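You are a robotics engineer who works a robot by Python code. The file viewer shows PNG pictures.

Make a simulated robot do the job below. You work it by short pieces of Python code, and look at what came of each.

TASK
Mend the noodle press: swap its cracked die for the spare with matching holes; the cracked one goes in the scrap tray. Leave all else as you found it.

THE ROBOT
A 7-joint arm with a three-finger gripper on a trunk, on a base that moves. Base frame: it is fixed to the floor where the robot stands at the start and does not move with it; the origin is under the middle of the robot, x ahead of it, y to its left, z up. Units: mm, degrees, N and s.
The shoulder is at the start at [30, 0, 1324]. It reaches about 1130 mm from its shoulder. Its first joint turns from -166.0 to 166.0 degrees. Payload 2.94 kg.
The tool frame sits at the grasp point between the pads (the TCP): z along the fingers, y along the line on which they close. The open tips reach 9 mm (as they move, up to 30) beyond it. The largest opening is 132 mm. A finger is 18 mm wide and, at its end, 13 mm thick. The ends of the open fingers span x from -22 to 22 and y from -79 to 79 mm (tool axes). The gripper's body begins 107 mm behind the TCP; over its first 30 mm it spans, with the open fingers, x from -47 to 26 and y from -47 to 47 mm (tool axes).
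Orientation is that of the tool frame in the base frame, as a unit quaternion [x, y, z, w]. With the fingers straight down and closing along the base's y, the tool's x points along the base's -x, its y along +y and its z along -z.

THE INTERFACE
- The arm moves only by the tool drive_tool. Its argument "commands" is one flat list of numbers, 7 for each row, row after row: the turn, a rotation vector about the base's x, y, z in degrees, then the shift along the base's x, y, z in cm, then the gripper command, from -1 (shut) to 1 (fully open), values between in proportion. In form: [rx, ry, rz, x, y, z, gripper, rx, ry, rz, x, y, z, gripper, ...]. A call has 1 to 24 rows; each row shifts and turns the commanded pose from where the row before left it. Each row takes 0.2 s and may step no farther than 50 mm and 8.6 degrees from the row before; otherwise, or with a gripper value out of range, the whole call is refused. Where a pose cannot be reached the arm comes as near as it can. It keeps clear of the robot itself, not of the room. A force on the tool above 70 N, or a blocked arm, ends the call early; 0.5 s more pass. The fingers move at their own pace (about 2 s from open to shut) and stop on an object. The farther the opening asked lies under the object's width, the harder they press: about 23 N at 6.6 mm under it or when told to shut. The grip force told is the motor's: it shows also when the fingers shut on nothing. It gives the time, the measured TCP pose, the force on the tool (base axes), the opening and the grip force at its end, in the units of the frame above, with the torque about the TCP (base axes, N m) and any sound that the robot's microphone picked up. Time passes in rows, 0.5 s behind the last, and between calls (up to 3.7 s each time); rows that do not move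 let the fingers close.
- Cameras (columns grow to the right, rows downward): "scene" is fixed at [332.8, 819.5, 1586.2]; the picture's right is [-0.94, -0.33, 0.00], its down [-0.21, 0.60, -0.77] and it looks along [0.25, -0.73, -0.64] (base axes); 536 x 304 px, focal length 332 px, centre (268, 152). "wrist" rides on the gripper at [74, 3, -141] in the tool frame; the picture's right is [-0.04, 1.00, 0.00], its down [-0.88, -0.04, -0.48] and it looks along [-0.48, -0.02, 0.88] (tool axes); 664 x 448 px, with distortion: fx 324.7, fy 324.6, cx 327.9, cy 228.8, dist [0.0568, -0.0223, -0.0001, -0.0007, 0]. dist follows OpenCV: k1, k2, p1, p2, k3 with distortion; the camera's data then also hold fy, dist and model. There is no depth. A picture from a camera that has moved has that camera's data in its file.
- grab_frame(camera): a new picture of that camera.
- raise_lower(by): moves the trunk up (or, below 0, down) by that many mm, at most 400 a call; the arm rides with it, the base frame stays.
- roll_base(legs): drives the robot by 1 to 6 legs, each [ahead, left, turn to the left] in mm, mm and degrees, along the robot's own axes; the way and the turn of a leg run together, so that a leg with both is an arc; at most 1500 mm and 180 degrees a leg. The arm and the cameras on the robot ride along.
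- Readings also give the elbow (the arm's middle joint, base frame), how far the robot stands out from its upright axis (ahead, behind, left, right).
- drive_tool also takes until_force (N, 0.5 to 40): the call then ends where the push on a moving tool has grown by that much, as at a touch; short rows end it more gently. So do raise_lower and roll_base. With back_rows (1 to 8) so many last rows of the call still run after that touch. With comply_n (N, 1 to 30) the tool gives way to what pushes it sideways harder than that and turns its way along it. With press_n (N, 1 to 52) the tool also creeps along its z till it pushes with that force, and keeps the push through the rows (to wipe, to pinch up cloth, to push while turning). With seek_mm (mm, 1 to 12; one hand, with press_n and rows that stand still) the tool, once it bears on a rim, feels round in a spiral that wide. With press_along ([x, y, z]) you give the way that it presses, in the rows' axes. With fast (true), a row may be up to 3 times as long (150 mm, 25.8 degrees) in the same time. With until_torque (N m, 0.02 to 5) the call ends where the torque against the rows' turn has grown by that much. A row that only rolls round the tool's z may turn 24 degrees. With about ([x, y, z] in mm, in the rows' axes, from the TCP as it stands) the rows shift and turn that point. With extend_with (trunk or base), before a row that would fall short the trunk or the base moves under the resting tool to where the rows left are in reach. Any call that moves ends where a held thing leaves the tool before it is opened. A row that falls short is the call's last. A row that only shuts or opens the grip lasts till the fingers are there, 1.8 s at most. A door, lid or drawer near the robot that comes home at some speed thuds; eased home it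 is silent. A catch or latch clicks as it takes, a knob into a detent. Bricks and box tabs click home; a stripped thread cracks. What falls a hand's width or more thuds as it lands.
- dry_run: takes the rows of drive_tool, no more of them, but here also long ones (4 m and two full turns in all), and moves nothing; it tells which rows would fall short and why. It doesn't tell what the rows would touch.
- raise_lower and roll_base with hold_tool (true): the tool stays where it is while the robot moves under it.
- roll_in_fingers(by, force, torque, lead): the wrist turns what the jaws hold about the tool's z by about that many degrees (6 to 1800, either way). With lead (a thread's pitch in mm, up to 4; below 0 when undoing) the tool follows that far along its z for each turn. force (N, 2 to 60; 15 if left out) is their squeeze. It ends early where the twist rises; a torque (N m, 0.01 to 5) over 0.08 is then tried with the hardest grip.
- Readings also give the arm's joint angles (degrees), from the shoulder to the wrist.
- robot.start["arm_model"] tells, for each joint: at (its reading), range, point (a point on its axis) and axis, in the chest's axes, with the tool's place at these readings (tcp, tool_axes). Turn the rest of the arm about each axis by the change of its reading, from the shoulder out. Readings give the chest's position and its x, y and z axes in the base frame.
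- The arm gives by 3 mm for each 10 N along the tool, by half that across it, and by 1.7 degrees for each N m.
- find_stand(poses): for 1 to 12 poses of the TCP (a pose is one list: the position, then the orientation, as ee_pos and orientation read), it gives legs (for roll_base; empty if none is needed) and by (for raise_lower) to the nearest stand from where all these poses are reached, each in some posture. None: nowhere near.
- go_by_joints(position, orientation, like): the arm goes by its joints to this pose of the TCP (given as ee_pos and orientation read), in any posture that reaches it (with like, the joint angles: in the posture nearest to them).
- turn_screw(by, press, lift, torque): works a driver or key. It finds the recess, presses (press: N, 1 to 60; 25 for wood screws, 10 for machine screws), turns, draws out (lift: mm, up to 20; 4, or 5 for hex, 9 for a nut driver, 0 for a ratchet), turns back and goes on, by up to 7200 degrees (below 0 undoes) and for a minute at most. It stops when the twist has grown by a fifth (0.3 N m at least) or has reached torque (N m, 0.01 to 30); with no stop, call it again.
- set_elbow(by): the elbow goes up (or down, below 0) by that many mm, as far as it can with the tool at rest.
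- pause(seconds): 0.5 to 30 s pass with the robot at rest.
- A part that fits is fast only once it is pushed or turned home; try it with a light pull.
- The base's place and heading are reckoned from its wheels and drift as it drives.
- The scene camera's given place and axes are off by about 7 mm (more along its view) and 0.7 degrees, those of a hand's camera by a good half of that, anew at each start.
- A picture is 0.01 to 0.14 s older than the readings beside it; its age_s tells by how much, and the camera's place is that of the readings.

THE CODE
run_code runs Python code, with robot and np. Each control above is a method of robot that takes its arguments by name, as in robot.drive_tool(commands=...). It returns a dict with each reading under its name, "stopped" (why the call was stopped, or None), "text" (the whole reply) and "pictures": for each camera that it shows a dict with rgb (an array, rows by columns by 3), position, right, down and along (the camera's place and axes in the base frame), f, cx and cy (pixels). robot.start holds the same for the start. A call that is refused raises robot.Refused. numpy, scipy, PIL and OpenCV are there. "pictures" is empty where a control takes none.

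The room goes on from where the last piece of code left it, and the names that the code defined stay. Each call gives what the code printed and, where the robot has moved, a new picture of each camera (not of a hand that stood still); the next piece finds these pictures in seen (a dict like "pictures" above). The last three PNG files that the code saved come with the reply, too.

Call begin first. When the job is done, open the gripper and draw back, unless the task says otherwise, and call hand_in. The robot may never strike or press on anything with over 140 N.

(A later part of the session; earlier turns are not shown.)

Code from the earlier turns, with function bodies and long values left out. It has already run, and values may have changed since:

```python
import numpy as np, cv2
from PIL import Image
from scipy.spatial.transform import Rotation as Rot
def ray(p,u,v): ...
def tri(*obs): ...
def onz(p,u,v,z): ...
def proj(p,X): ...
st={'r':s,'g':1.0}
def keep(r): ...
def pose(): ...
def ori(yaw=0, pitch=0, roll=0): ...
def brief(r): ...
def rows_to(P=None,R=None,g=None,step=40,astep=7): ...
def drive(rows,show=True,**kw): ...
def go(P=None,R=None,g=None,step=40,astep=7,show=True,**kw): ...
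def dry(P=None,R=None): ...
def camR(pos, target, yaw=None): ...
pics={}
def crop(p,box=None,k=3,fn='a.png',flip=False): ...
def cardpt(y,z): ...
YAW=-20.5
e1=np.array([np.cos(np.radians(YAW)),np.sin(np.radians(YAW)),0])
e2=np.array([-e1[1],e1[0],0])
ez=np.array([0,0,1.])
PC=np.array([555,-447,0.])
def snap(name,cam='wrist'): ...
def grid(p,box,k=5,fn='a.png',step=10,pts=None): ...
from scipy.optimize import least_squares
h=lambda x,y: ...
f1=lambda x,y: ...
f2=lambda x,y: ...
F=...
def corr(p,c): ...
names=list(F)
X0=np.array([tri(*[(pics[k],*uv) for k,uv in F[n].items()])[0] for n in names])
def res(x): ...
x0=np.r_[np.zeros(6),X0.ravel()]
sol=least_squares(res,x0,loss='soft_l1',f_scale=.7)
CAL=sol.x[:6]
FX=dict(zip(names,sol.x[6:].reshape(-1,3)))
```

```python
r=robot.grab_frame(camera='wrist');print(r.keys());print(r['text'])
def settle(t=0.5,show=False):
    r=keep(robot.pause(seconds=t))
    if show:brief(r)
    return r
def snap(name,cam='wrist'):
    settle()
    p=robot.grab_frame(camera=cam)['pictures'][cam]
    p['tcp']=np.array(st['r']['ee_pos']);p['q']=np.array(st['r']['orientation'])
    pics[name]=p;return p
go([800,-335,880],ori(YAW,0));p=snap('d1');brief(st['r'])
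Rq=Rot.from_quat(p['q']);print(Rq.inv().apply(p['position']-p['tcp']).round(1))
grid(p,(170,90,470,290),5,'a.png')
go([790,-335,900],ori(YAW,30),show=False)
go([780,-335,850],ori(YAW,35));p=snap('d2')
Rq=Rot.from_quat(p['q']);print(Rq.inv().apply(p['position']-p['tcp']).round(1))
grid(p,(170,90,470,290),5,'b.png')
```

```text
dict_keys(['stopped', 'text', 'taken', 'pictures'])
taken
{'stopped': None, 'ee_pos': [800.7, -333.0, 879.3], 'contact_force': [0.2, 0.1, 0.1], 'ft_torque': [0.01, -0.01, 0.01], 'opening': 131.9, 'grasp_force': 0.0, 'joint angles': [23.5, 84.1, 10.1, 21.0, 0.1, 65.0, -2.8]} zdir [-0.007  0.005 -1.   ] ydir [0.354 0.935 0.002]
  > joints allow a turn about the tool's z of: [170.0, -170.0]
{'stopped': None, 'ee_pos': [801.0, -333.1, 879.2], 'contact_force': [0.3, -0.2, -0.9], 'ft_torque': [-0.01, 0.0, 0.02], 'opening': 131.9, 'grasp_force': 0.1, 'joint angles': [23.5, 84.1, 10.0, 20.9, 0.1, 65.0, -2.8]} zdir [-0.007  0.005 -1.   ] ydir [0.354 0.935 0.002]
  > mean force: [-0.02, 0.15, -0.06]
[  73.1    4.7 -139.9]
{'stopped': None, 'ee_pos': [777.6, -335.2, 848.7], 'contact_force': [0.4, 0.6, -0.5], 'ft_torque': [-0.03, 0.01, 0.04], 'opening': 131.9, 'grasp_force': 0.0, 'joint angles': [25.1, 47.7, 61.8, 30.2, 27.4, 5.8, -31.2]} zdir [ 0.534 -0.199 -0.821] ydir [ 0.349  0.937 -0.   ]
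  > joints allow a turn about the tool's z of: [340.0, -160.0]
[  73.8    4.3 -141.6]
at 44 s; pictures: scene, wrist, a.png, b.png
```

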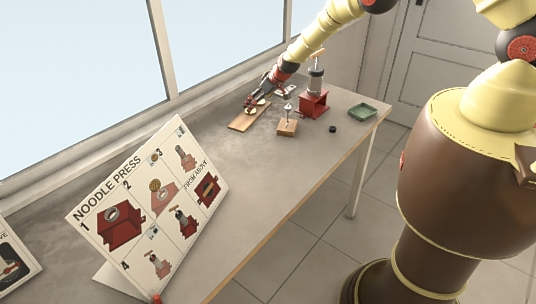

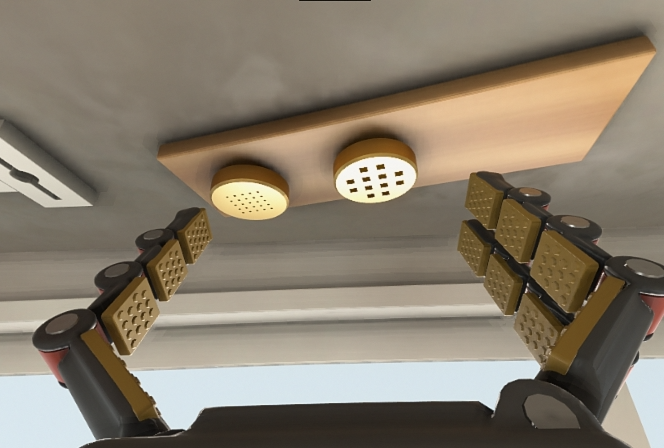

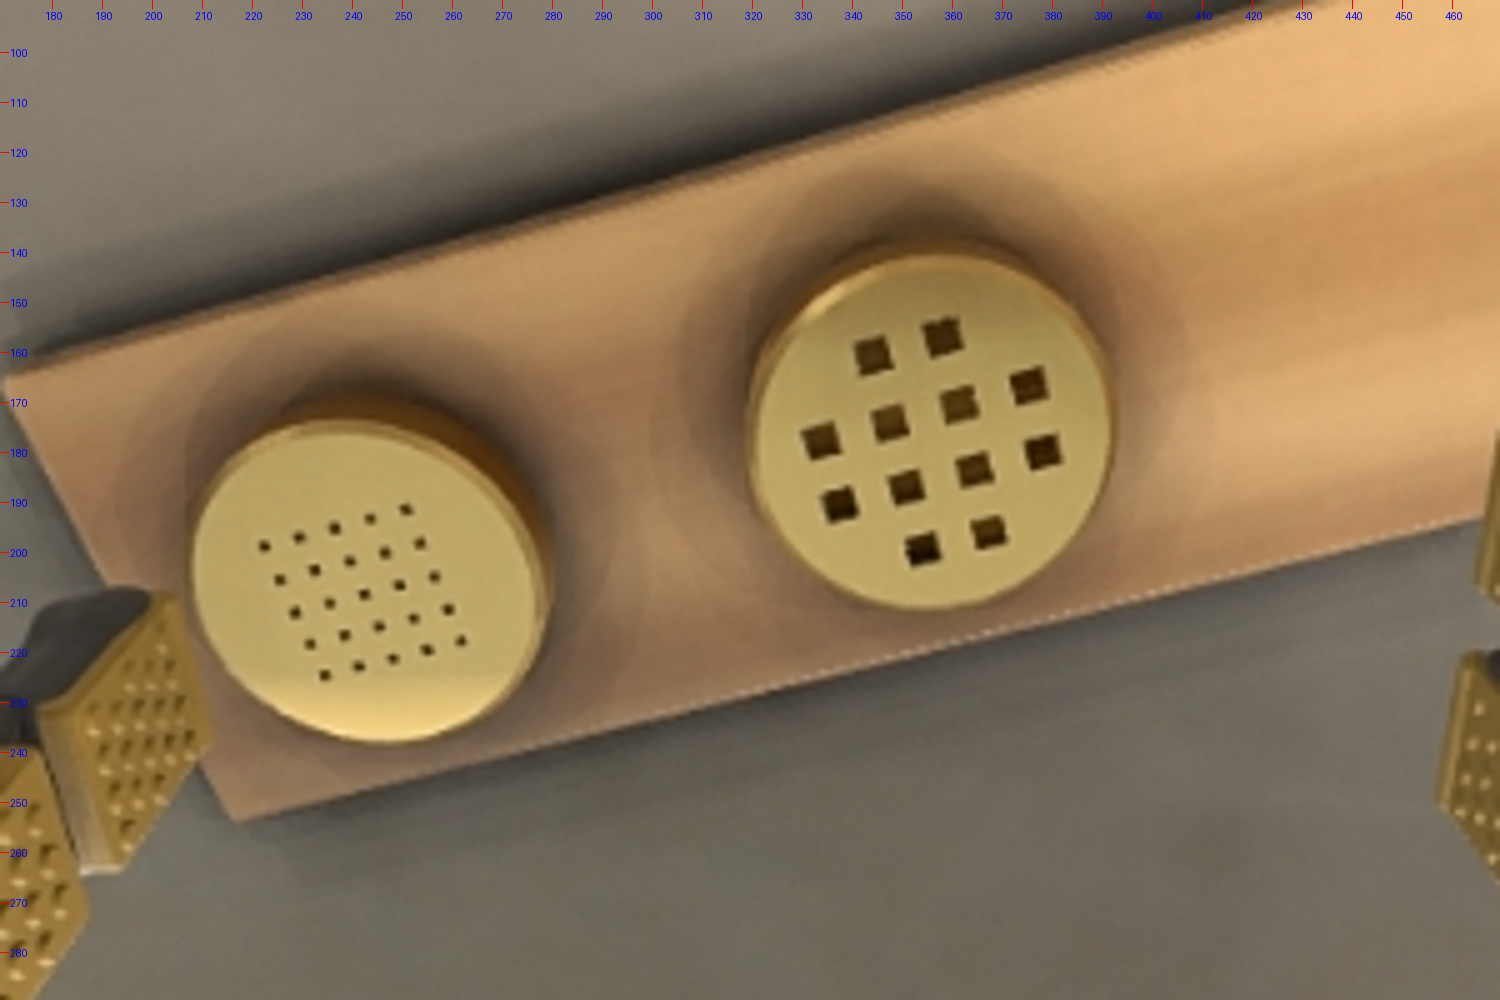

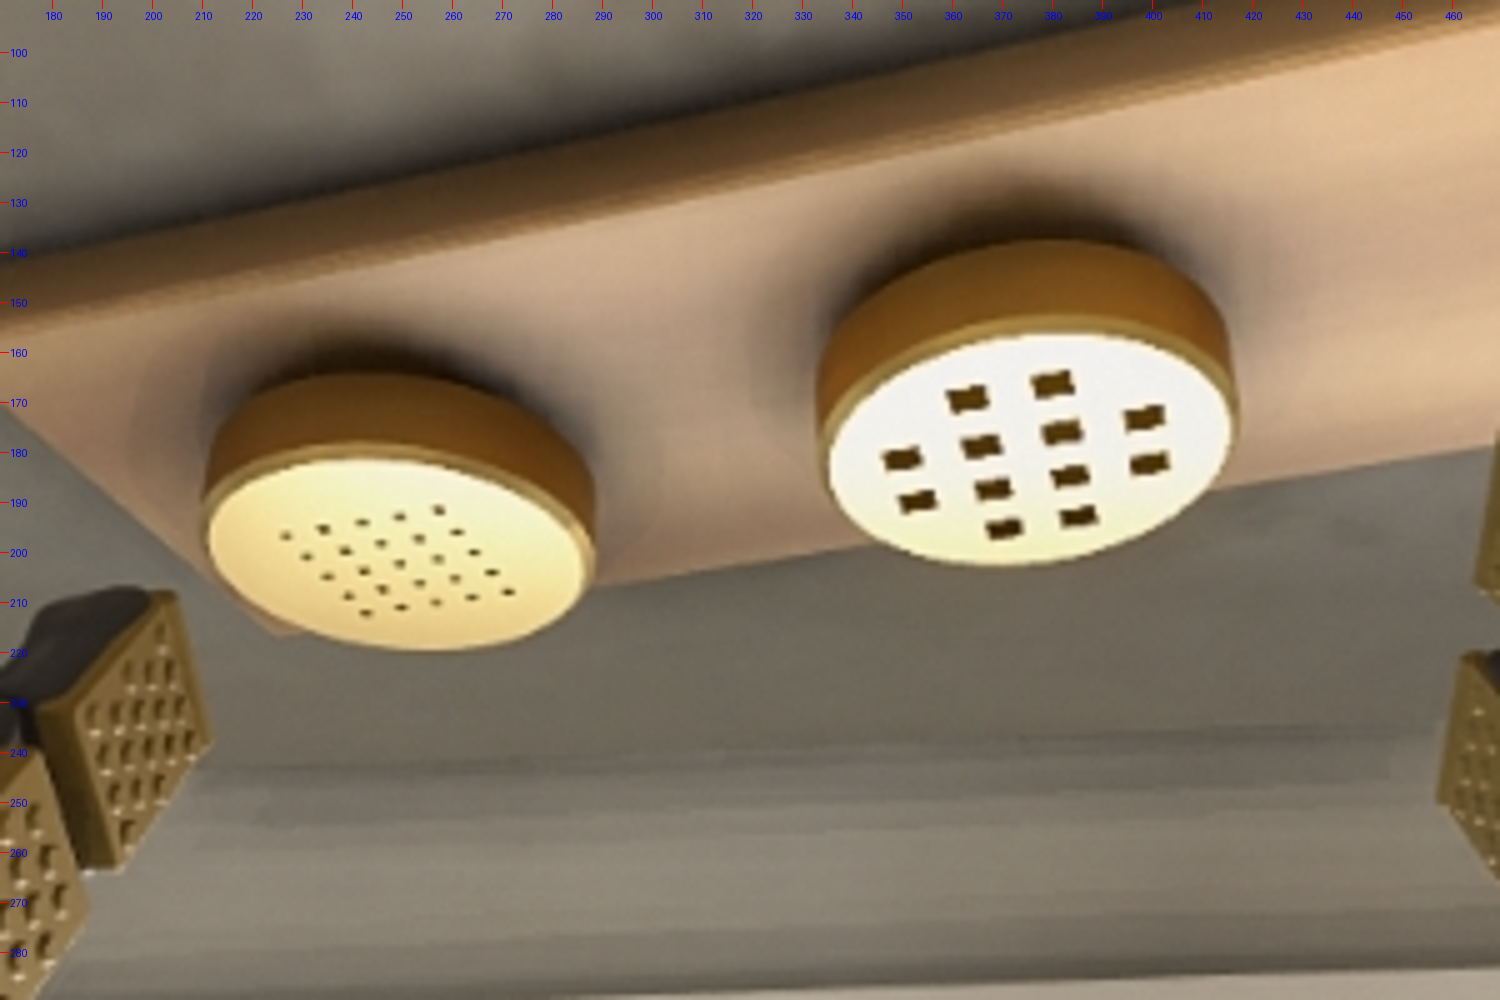

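```python
go([778,-335,1000],ori(YAW,25),show=False)
go([700,-400,1140],ori(YAW,0))
g5=lambda x,y:(170+x/5-.5,90+y/5-.5)
del F['capc']['t0']
F['dieS'].update({'d0':h(562.5,372.5),'d1':g5(364.5,594.5),'d2':g5(400.5,563.5)})
F['dieL']={'d0':h(711.5,333),'d1':g5(932,446),'d2':g5(1027,461),'w1':f1(532.5,326)}
F['sq']['d0']=h(150.5,353.5);F['rh']['d0']=h(304,347)
F['b1']={'d0':h(465,317),'d1':g5(4,378),'t0':h(745,442),'t1':h(925,238)}
F['b2']={'d0':h(517,441),'d1':g5(234,822),'d2':g5(277,636),'t0':h(764,520),'t1':h(1045,205)}
F['dS1']={'d1':g5(264.5,546),'d2':g5(286,536)}
F['dS2']={'d1':g5(461,641),'d2':g5(508,592)}
F['dL1']={'d1':g5(821,440.5),'d2':g5(902,458.5),'d0':h(682.5,332)}
F['dL2']={'d1':g5(1043,452),'d2':g5(1149,463.5),'d0':h(740.5,335)}
def bundle():
    global CAL,FX
    names=list(F);views=sorted({k for n in F for k in F[n]})
    X0=np.array([tri(*[(pics[k],*uv) for k,uv in F[n].items()])[0] for n in names])
    nv=len(views)
    def res(x):
        c=x[:6];V=x[6:6+6*nv].reshape(-1,6);X=x[6+6*nv:].reshape(-1,3);out=[]
        cp={k:corr(pics[k],c+V[i]) for i,k in enumerate(views)}
        for n,Xi in zip(names,X):
            for k,uv in F[n].items(): out+=list((proj(cp[k],Xi)[0]-uv)/.3)
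        return np.array(out+list(c[:3]/4)+list(c[3:]/.4)+list((V[:,:3]/.7).ravel())+list((V[:,3:]/.1).ravel()))
    sol=least_squares(res,np.r_[np.zeros(6+6*nv),X0.ravel()],loss='soft_l1',f_scale=2)
    CAL=sol.x[:6];print(CAL.round(2),res(sol.x).std())
    J=sol.jac;print('sd',np.sqrt(np.diag(np.linalg.inv(J.T@J)))[:6].round(2))
    V=sol.x[6:6+6*nv].reshape(-1,6)
    for i,k in enumerate(views):print(k,V[i].round(2));pics[k]['dv']=V[i]
    FX=dict(zip(names,sol.x[6+6*nv:].reshape(-1,3)))
    for n in names:print(n,FX[n].round(1))
bundle()
def cp(k):
    p=pics[k] if isinstance(k,str) else k
    return corr(p,CAL+p.get('dv',0))
def circ(c,r,n=60):
    a=np.linspace(0,2*np.pi,n,endpoint=False);return np.array(c)+r*np.stack([np.cos(a),np.sin(a),0*a],1)
print(np.mean([FX[k] for k in('topFL','topFR','topBL','topBR')],0),(FX['boltL']+FX['boltR'])/2)
```

```text
{'stopped': None, 'ee_pos': [702.4, -400.8, 1139.2], 'contact_force': [-0.6, 0.3, -0.9], 'ft_torque': [-0.01, -0.04, 0.02], 'opening': 131.9, 'grasp_force': 0.1, 'joint angles': [30.9, 43.8, 23.6, 45.4, 0.4, 66.9, -10.3]} zdir [ 0.001  0.004 -1.   ] ydir [0.356 0.935 0.004]
  > joints allow a turn about the tool's z of: [180.0, -160.0]
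[-1.17 -1.51 -5.46 -0.42 -0.25 -0.14] 0.8885736103458698
sd [0.55 1.01 1.42 0.09 0.09 0.11]
d0 [-0.01  0.13 -0.15  0.01 -0.02  0.04]
d1 [-0.36 -0.49 -0.19  0.02 -0.04 -0.03]
d2 [-0.31 -1.61  0.53  0.09 -0.02  0.03]
side1 [-0.04 -0.14  0.52 -0.09  0.09 -0.02]
t0 [ 0.27 -0.16  0.24 -0.02  0.02  0.02]
t1 [-0.2   0.25 -0.26  0.11 -0.06 -0.04]
t2 [-0.01  0.88 -1.   -0.06 -0.05  0.08]
w1 [ 0.66  0.73  0.05 -0.08  0.05 -0.09]
boltL [ 588.9 -380.6  787.7]
boltR [ 538.  -525.8  787. ]
knob [ 446.5 -320.   799. ]
sq [ 703.6 -610.3  792.7]
rh [ 733.  -530.8  792.8]
tc [ 222.5 -611.6  780.7]
tb [ 784.6 -811.3  780.4]
dieS [ 797.7 -401.5  806.4]
topFL [ 546.  -383.6  864. ]
topFR [ 505.6 -495.2  864.8]
topBL [ 620.9 -410.3  864.5]
topBR [ 580.8 -522.8  864.4]
capc [ 564.7 -453.3  976.5]
hand [ 563.2 -452.7 1045.4]
dieL [ 808.9 -316.8  806.5]
b1 [ 752.7 -441.3  787.1]
b2 [ 831.5 -451.3  789.8]
dS1 [ 785.5 -410.9  806.7]
dS2 [ 810.  -392.2  806.7]
dL1 [ 802.2 -330.8  806.4]
dL2 [ 815.9 -302.9  806.5]
[ 563.32277527 -453.00408347  864.43085277] [ 563.41361511 -453.16994892  787.34247936]
at 47 s; pictures: scene, wrist
```

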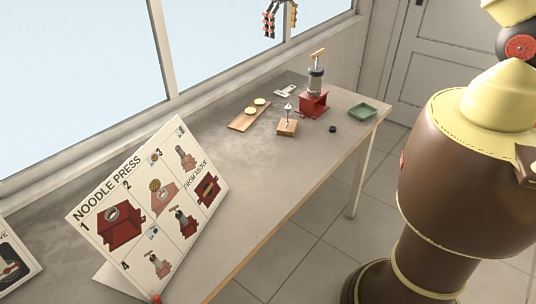

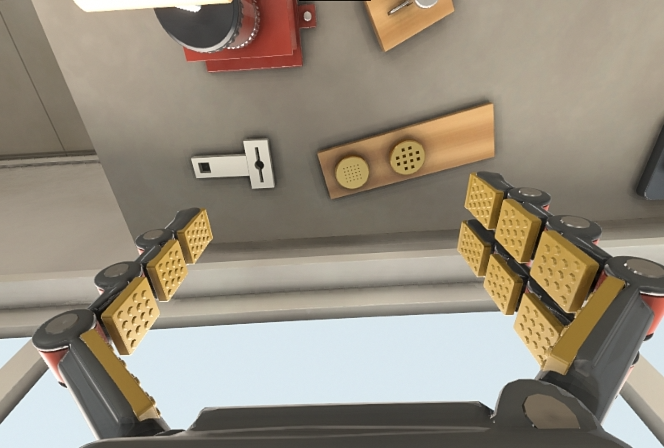

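```python
PC=np.array([563.4,-453.1,0]);YAW=-19.7
e1=np.array([np.cos(np.radians(YAW)),np.sin(np.radians(YAW)),0]);e2=np.array([-e1[1],e1[0],0])
p=cp('side1')
def front(p,u,v,r,C=None):
    # height of the point at radius r on the near side that shows at (u,v)
    C=PC if C is None else C
    o,d=ray(p,u,v);a=o[:2]-C[:2];b=d[:2]
    A=b@b;B=2*a@b;Cc=a@a-r*r;t=(-B-np.sqrt(B*B-4*A*Cc))/2/A
    return (o+t*d).round(1)
def radius(p,u,v,C=None):
    C=PC if C is None else C
    o,d=ray(p,u,v);t=(C[:2]-o[:2])@d[:2]/(d[:2]@d[:2]);X=o+t*d
    return round(np.linalg.norm(X[:2]-C[:2]),1),round(X[2],1)
for n,(x,y) in dict(capL=(402,510),capR=(733,500),ribL=(405,570),ribR=(733,560),barL=(438,660),barR=(710,650),bar2L=(452,850),bar2R=(707,850),colL=(449,900),colR=(712,900),hL=(292,115),hR=(815,102),sL=(531,300),sR=(591,300)).items(): print(n,radius(p,*f2(x,y)))
for n,(x,y,r) in dict(captop=(570,530,29),rib=(570,574,31),capbot=(570,633,31),coltop=(578,942,29),colbot=(580,1020,29),htop=(553,58,0.1),hbot=(555,165,5)).items():
    try:print(n,front(p,*f2(x,y),r))
    except Exception as e:print(e)
pts=np.vstack([circ(FX['dieL'],24),circ(FX['dieL']-[0,0,1],25),circ(FX['dieL']-[0,0,11],25)])
grid(pics['d2'],(310,120,440,220),10,'a.png',pts=proj(cp('d2'),pts))
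grid(pics['d1'],(300,125,410,225),10,'b.png',pts=proj(cp('d1'),pts))
```

```text
capL (np.float64(33.2), np.float64(974.4))
capR (np.float64(33.0), np.float64(974.4))
ribL (np.float64(33.7), np.float64(961.8))
ribR (np.float64(33.4), np.float64(961.7))
barL (np.float64(28.6), np.float64(941.1))
barR (np.float64(29.0), np.float64(941.4))
bar2L (np.float64(29.0), np.float64(893.9))
bar2R (np.float64(29.1), np.float64(891.7))
colL (np.float64(30.6), np.float64(880.6))
colR (np.float64(30.5), np.float64(878.1))
hL (np.float64(45.6), np.float64(1046.0))
hR (np.float64(45.2), np.float64(1045.7))
sL (np.float64(5.7), np.float64(1013.1))
sR (np.float64(5.6), np.float64(1012.8))
captop [ 536.3 -442.7  978.3]
rib [ 534.6 -441.7  970.5]
capbot [ 534.7 -441.3  958.7]
coltop [ 536.8 -441.6  886.1]
colbot [ 536.8 -441.4  865.1]
htop [ 563.4 -453.  1053.2]
hbot [ 558.9 -451.  1036.8]
at 47 s; pictures: a.png, b.png
```

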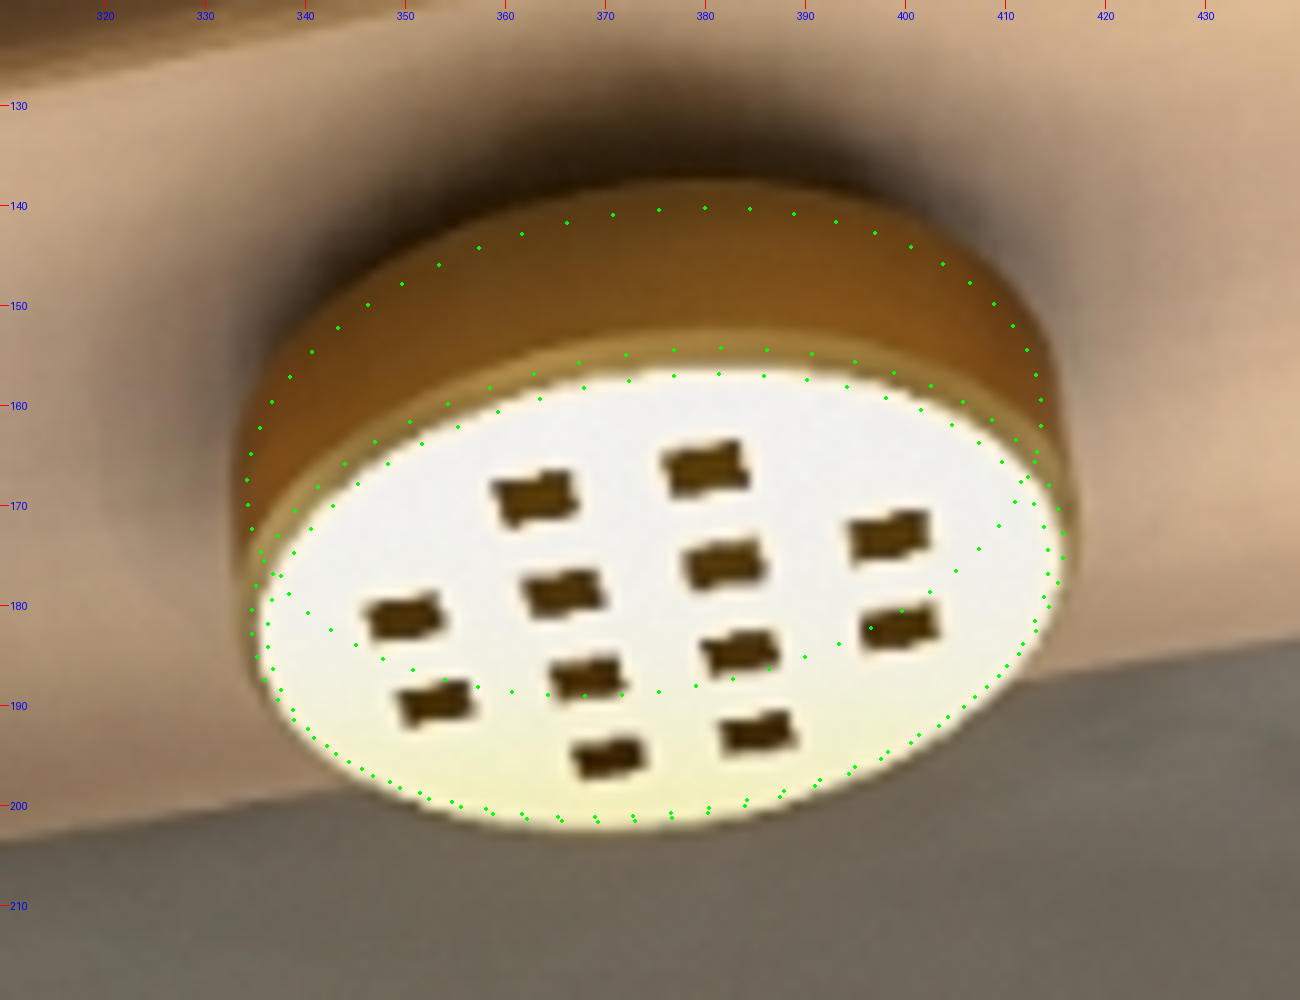

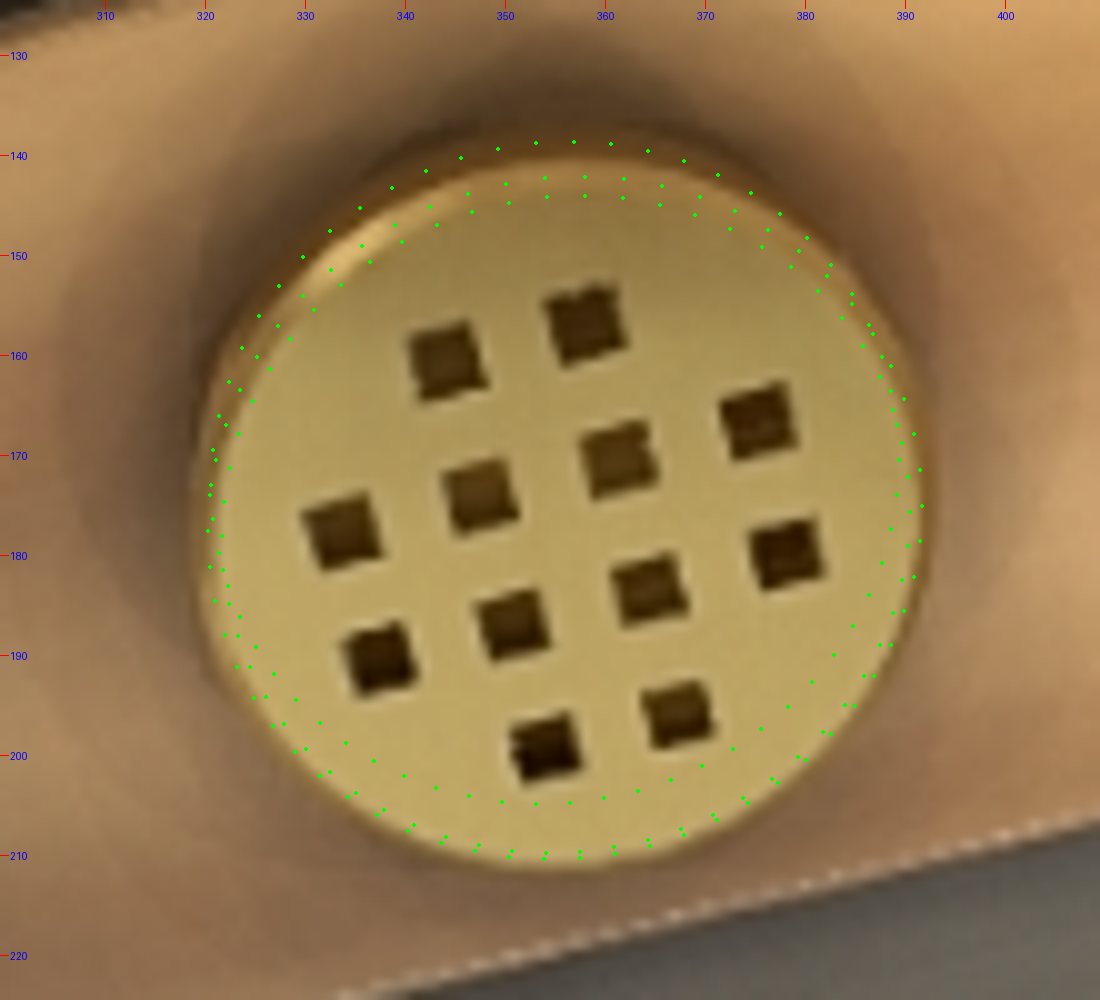

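```python
G=lambda w:w/132*2-1
def grip(w,show=True,n=1):
    g=G(w) if w>=0 else -1
    return drive([[0,0,0,0,0,0,g]]*n,show=show)
go([480,-200,1100],ori(YAW,0),show=False)
grip(67);p=snap('g67');grid(p,(100,100,600,448),3,'a.png',step=20)
grip(52);p=snap('g52');grid(p,(100,100,600,448),3,'b.png',step=20)
snap('sg52','scene');crop(pics['sg52'],(260,0,400,130),8,'c.png')
```

```text
{'stopped': None, 'ee_pos': [482.5, -201.2, 1100.7], 'contact_force': [0.0, 0.5, -0.5], 'ft_torque': [-0.02, 0.02, -0.01], 'opening': 66.4, 'grasp_force': 0.0, 'joint angles': [23.9, 1.3, 47.0, 93.0, -0.2, 38.5, -4.1]} zdir [-0.003 -0.004 -1.   ] ydir [ 0.335  0.942 -0.004]
  > mean force: [0.03, 0.18, 0.11]
  > joints allow a turn about the tool's z of: [170.0, -160.0]
{'stopped': None, 'ee_pos': [482.6, -201.1, 1099.7], 'contact_force': [-0.1, 0.0, 0.1], 'ft_torque': [-0.04, 0.02, -0.02], 'opening': 51.4, 'grasp_force': 0.2, 'joint angles': [23.9, 1.3, 47.0, 93.0, -0.2, 38.6, -4.2]} zdir [-0.004 -0.001 -1.   ] ydir [ 0.335  0.942 -0.003]
  > mean force: [-0.14, 0.08, -0.06]
  > joints allow a turn about the tool's z of: [170.0, -160.0]
at 54 s; pictures: scene, wrist, a.png, b.png, c.png
```

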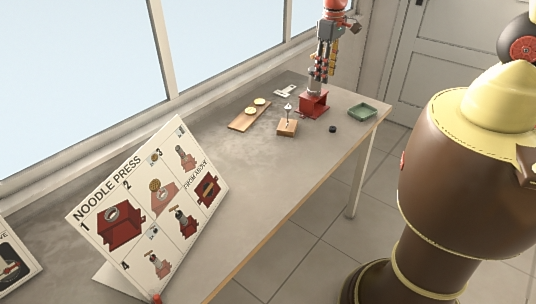

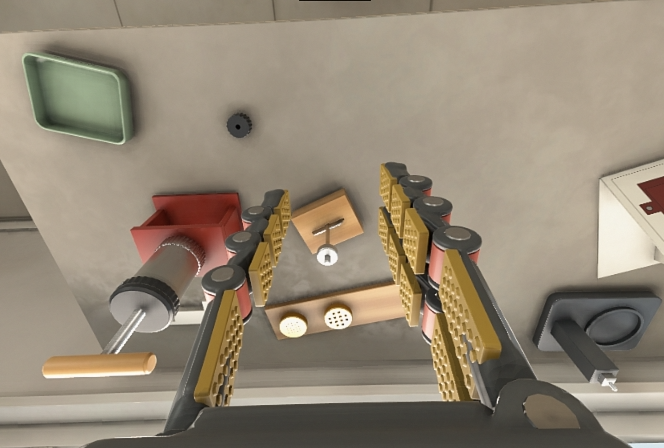

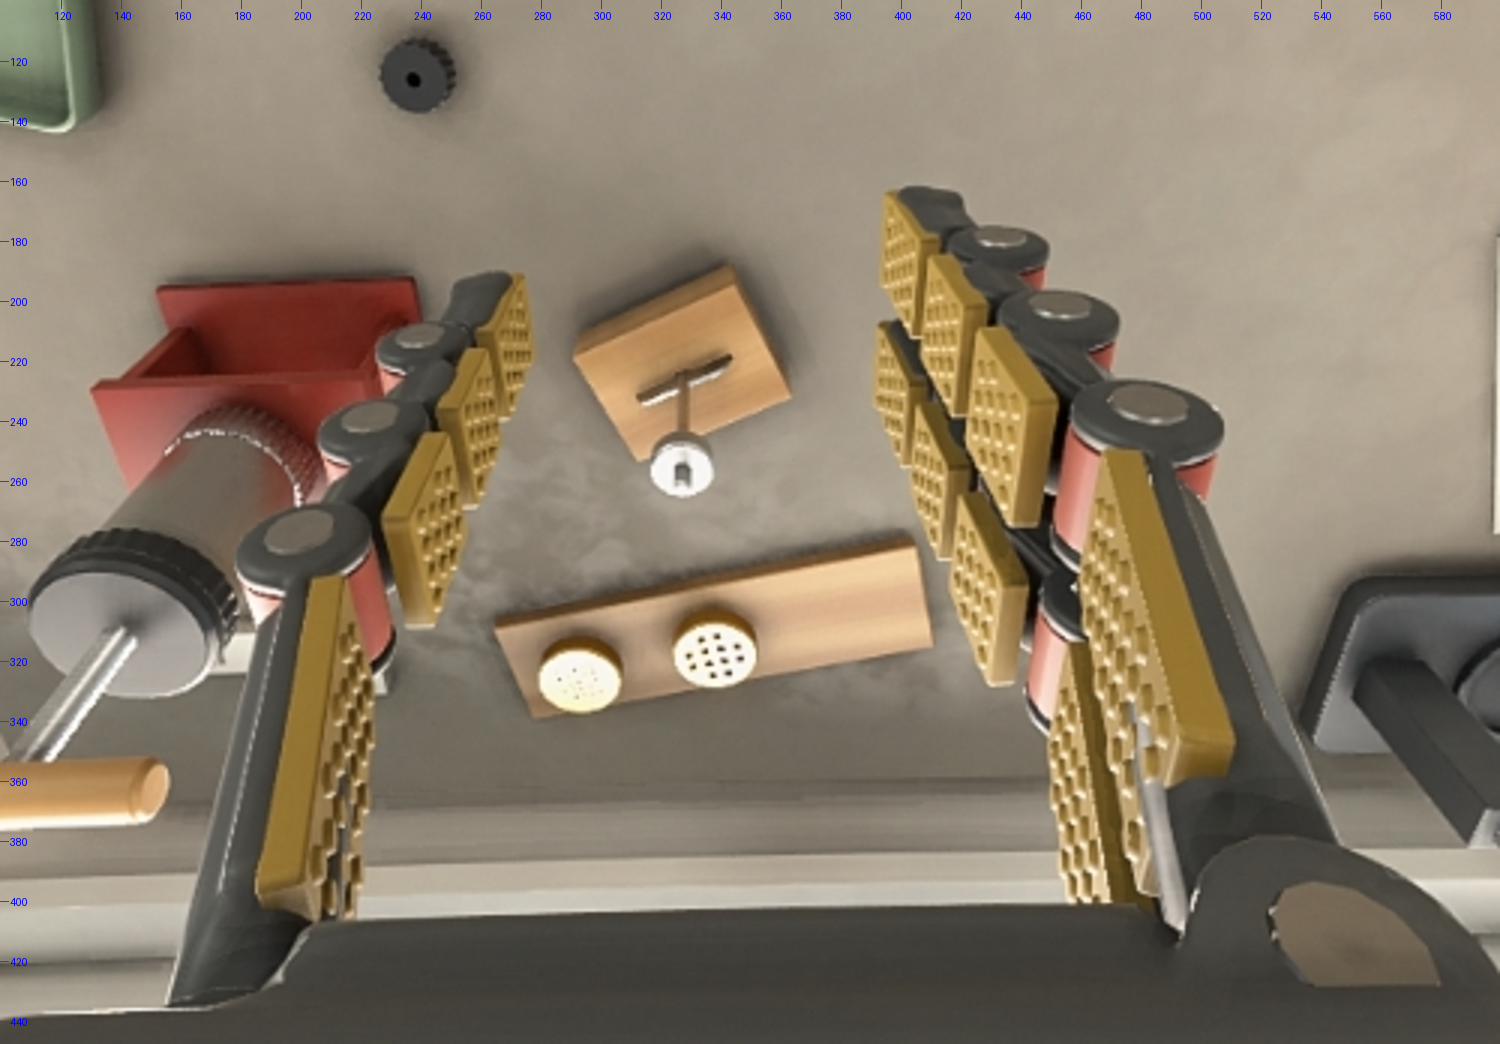

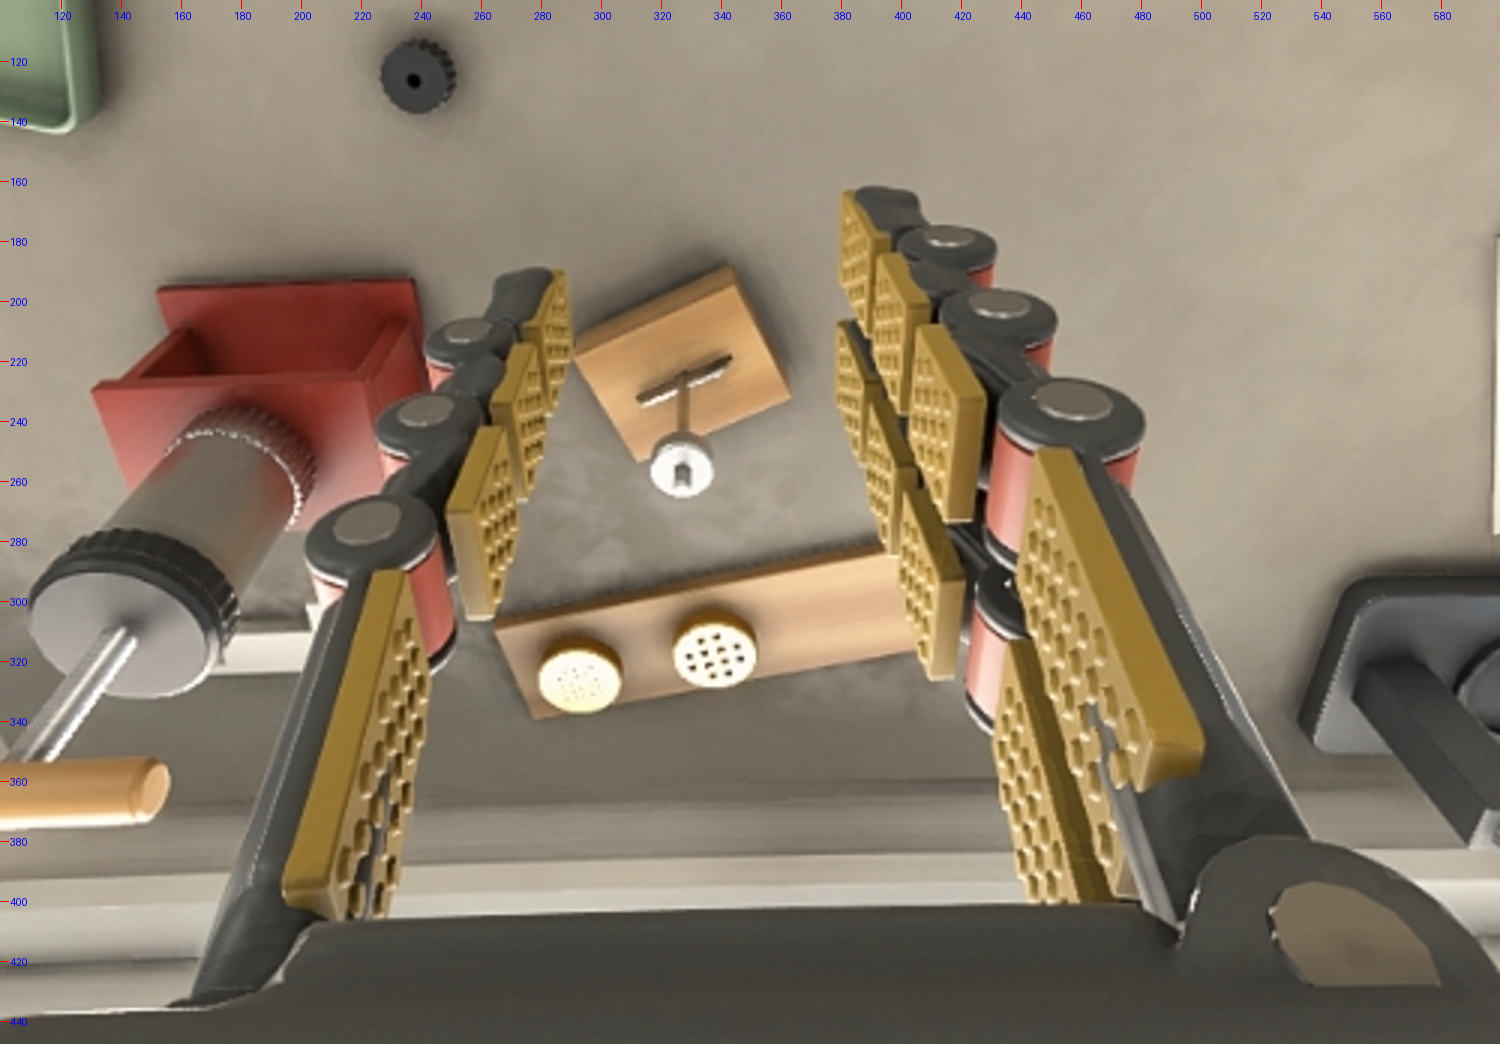

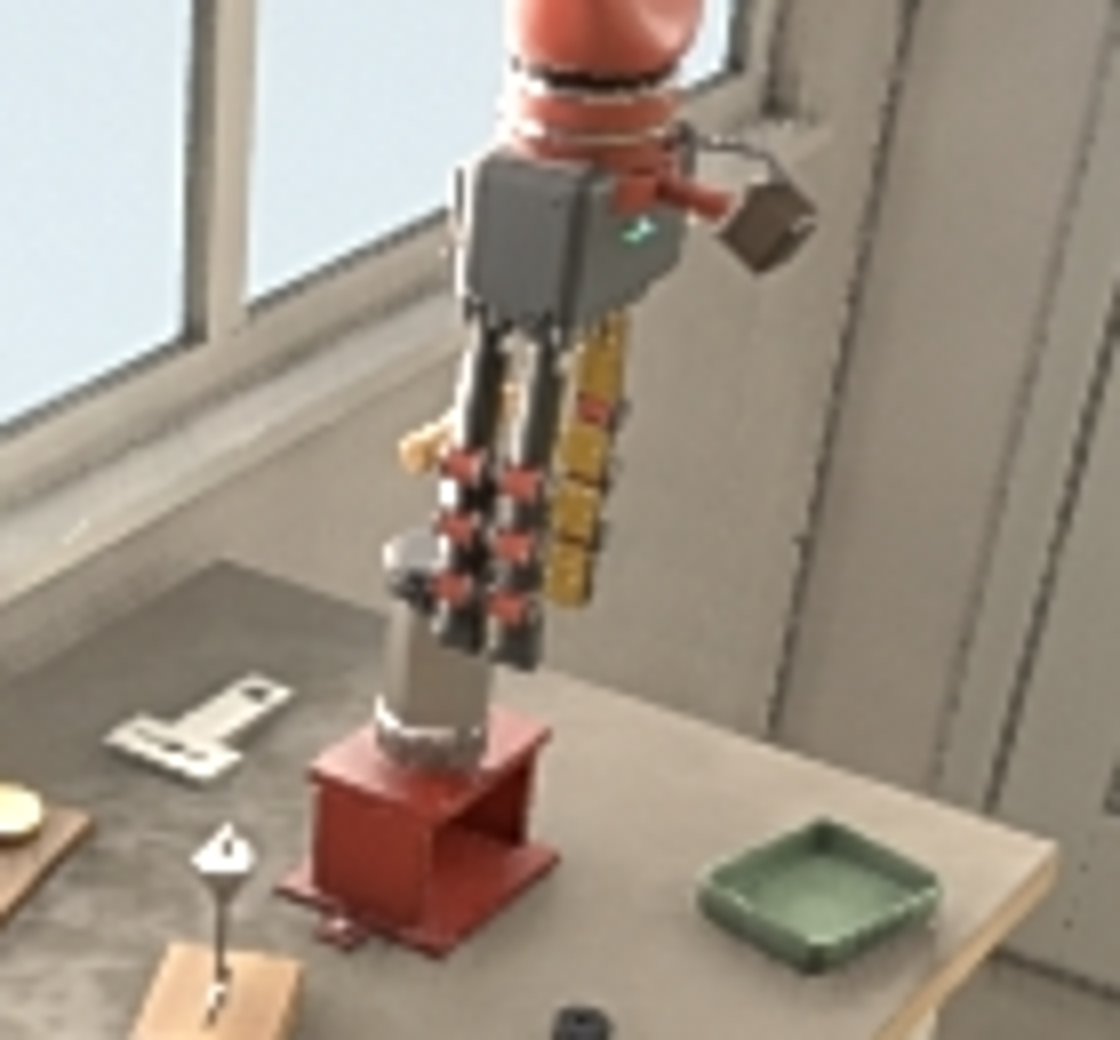

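```python
def intool(k,u,v,axis,val):
    p=cp(k);o,d=ray(p,u,v);Rq=Rot.from_quat(p['q']);o=Rq.inv().apply(o-p['tcp']);d=Rq.inv().apply(d)
    return (o+d*(val-o[axis])/d[axis]).round(1)
g3=lambda x,y:(100+x/3-.5,100+y/3-.5)
for k,L in (('g67',[(524,274,9),(502,340,9),(486,350,9),(464,410,9),(446,434,9),(408,520,9),(884,192,22),(908,240,22),(928,256,22),(962,308,22),(978,328,22),(1026,408,22),(1102,450,22),(1170,740,22)]),('g52',[(564,271,9),(540,328,9),(533,343,9),(512,404,9),(500,427,9),(470,515,9),(843,191,22),(870,238,22)])):
    for x,y,xv in L:print(k,intool(k,*g3(x,y),0,xv))
go([500,-130,850],ori(YAW,0),show=False)
go([500,-130,825],ori(YAW,0),show=False)
drive([[0,0,0,0,0,-.2,st['g']]]*15,until_force=3)
settle(show=True)
```

```text
g67 [  9.  -31.6  32.4]
g67 [  9.  -31.    3.4]
g67 [  9.  -33.   -0.2]
g67 [  9.  -32.6 -19.8]
g67 [  9.  -33.8 -26.4]
g67 [  9.  -34.1 -46.4]
g67 [22.  37.2 33.2]
g67 [22.  36.7  7.9]
g67 [22.  38.4  0.5]
g67 [ 22.   38.8 -19.2]
g67 [ 22.   39.4 -25.7]
g67 [ 22.   39.3 -46.9]
g67 [ 22.   44.4 -56.1]
g67 [ 22.   35.3 -93.7]
g52 [  9.  -24.1  31.7]
g52 [  9.  -25.4   6.1]
g52 [  9.  -25.7   0.3]
g52 [  9. -26. -20.]
g52 [  9.  -26.6 -26.5]
g52 [  9.  -26.7 -47.3]
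g52 [22.  29.7 33.5]
g52 [22.  30.7  8.3]
{'stopped': "stopped in row 11: the force on the tool changed by as much as was asked; the commanded pose now lies on the row's line, as far along as the tool got", 'ee_pos': [499.7, -130.0, 810.1], 'contact_force': [0.0, 0.4, -0.4], 'ft_torque': [-0.03, 0.01, 0.01], 'opening': 51.4, 'grasp_force': 0.0, 'joint angles': [15.6, 32.3, 57.9, 76.0, 0.1, 13.4, 3.9]} zdir [ 0.  0. -1.] ydir [0.335 0.942 0.   ]
  > joints allow a turn about the tool's z of: [160.0, -170.0]
  > stopped in row 11: the force on the tool changed by as much as was asked; the commanded pose now lies on the row's line, as far along as the tool got
{'stopped': None, 'ee_pos': [499.6, -130.0, 810.2], 'contact_force': [1.2, 0.2, -0.8], 'ft_torque': [0.01, 0.0, 0.01], 'opening': 51.4, 'grasp_force': 0.1, 'joint angles': [15.6, 32.3, 57.9, 76.0, 0.0, 13.4, 4.0]} zdir [ 0.  0. -1.] ydir [0.335 0.942 0.   ]
  > mean force: [0.02, -0.11, 0.18]
at 60 s; pictures: scene, wrist
```

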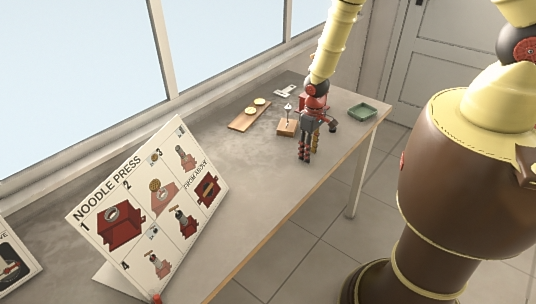

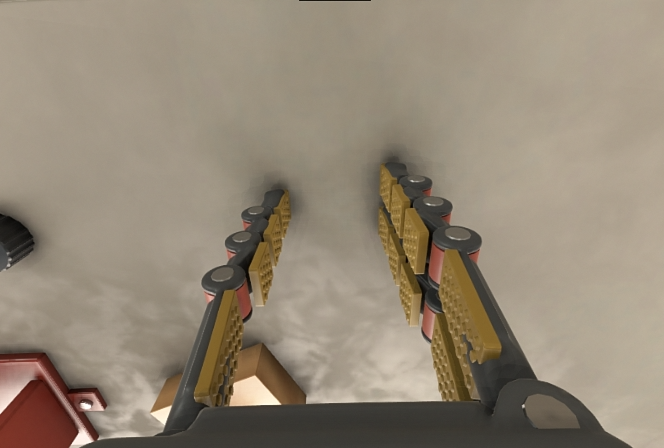

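```python
go([490,-150,1120],ori(YAW,0),show=False)
grip(95,show=False)
go(PC+ez*1120,ori(YAW-90,0),show=False);settle()
go(PC+ez*1040,ori(YAW-90,0),step=20,show=False);settle()
go(PC+ez*984,ori(YAW-90,0),step=10,until_force=4)
p=snap('capA');brief(st['r'])
grid(p,(150,80,520,448),3,'a.png',step=20,pts=proj(cp(p),np.vstack([circ(PC+ez*974.5,33)])))
```

```text
{'stopped': None, 'ee_pos': [562.5, -452.5, 983.3], 'contact_force': [0.2, -0.1, -0.3], 'ft_torque': [-0.03, 0.02, 0.0], 'opening': 95.4, 'grasp_force': 0.1, 'joint angles': [40.4, 39.7, 34.9, 60.4, 0.0, 44.6, 69.4]} zdir [ 0.002 -0.003 -1.   ] ydir [ 0.94  -0.341  0.003]
  > joints allow a turn about the tool's z of: [100.0, -240.0]
{'stopped': None, 'ee_pos': [562.4, -452.5, 983.6], 'contact_force': [0.0, 0.0, 0.6], 'ft_torque': [0.03, 0.0, -0.01], 'opening': 95.4, 'grasp_force': 0.0, 'joint angles': [40.4, 39.6, 34.9, 60.4, 0.0, 44.6, 69.4]} zdir [ 0.002 -0.003 -1.   ] ydir [ 0.94  -0.341  0.003]
  > mean force: [-0.11, -0.03, -0.13]
at 75 s; pictures: scene, wrist, a.png
```

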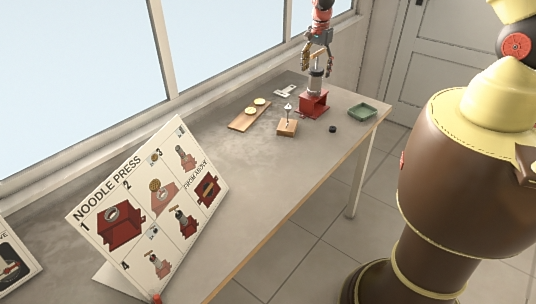

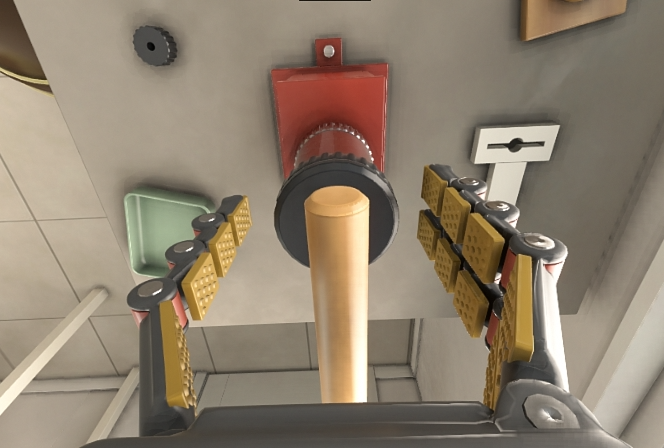

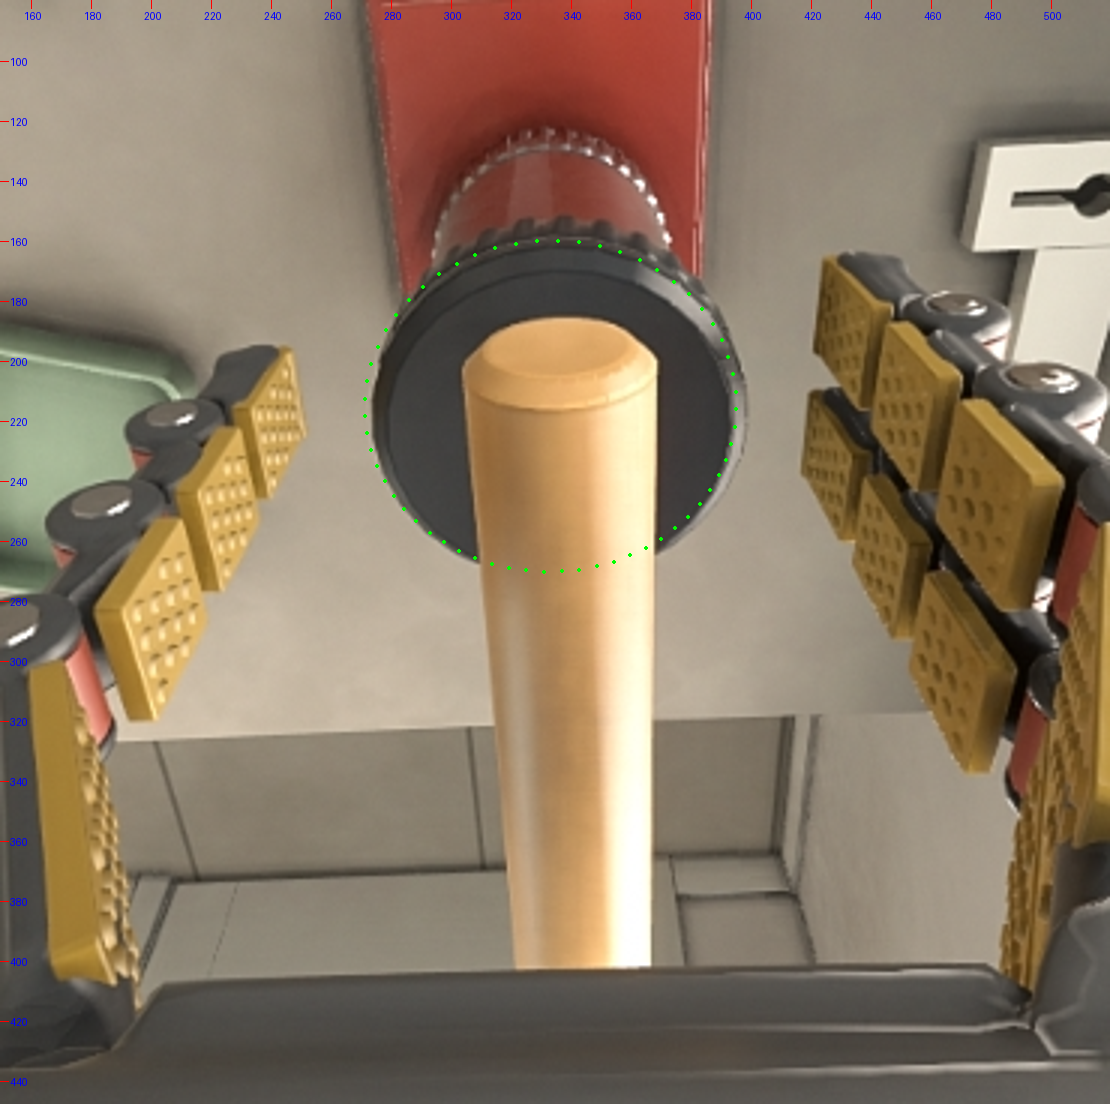

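```python
def rel(d=(0,0,0),rv=(0,0,0),n=1,g=None,tail=0,show=True,**kw):
    g=st['g'] if g is None else g
    rows=[list(np.array(rv,float)/n)+list(np.array(d,float)/n/10)+[g] for i in range(n)]+[[0]*6+[g]]*tail
    return drive(rows,show=show,**kw)
rel([.9,-.5,0],show=False)
grip(72)
grip(63,n=3)
grip(-1,n=4)
p=snap('capB');grid(p,(150,80,520,448),3,'a.png',step=20)
```

```text
{'stopped': None, 'ee_pos': [563.9, -453.2, 983.0], 'contact_force': [0.7, -0.1, -0.6], 'ft_torque': [0.0, 0.01, 0.03], 'opening': 72.4, 'grasp_force': 0.0, 'joint angles': [40.5, 39.9, 34.7, 60.1, 0.0, 44.8, 69.4]} zdir [ 0.001 -0.002 -1.   ] ydir [ 0.94  -0.341  0.002]
  > mean force: [0.05, -0.01, 0.15]
  > joints allow a turn about the tool's z of: [100.0, -240.0]
{'stopped': None, 'ee_pos': [563.0, -452.2, 982.2], 'contact_force': [-2.8, 1.5, 2.2], 'ft_torque': [0.02, 0.13, 0.01], 'opening': 65.2, 'grasp_force': 6.7, 'joint angles': [40.4, 39.9, 34.7, 60.1, 0.0, 44.9, 69.4]} zdir [ 0.001 -0.002 -1.   ] ydir [ 0.94  -0.341  0.002]
  > mean force: [-0.91, 0.37, 0.36]
  > joints allow a turn about the tool's z of: [100.0, -240.0]
{'stopped': None, 'ee_pos': [562.9, -452.2, 982.3], 'contact_force': [-4.0, 0.1, 2.2], 'ft_torque': [0.07, 0.18, 0.02], 'opening': 65.2, 'grasp_force': 21.4, 'joint angles': [40.4, 39.9, 34.7, 60.1, 0.0, 44.9, 69.4]} zdir [ 0.001 -0.002 -1.   ] ydir [ 0.94  -0.341  0.002]
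  > mean force: [-3.19, 0.25, 0.9]
  > joints allow a turn about the tool's z of: [100.0, -240.0]
at 80 s; pictures: scene, wrist, a.png
```

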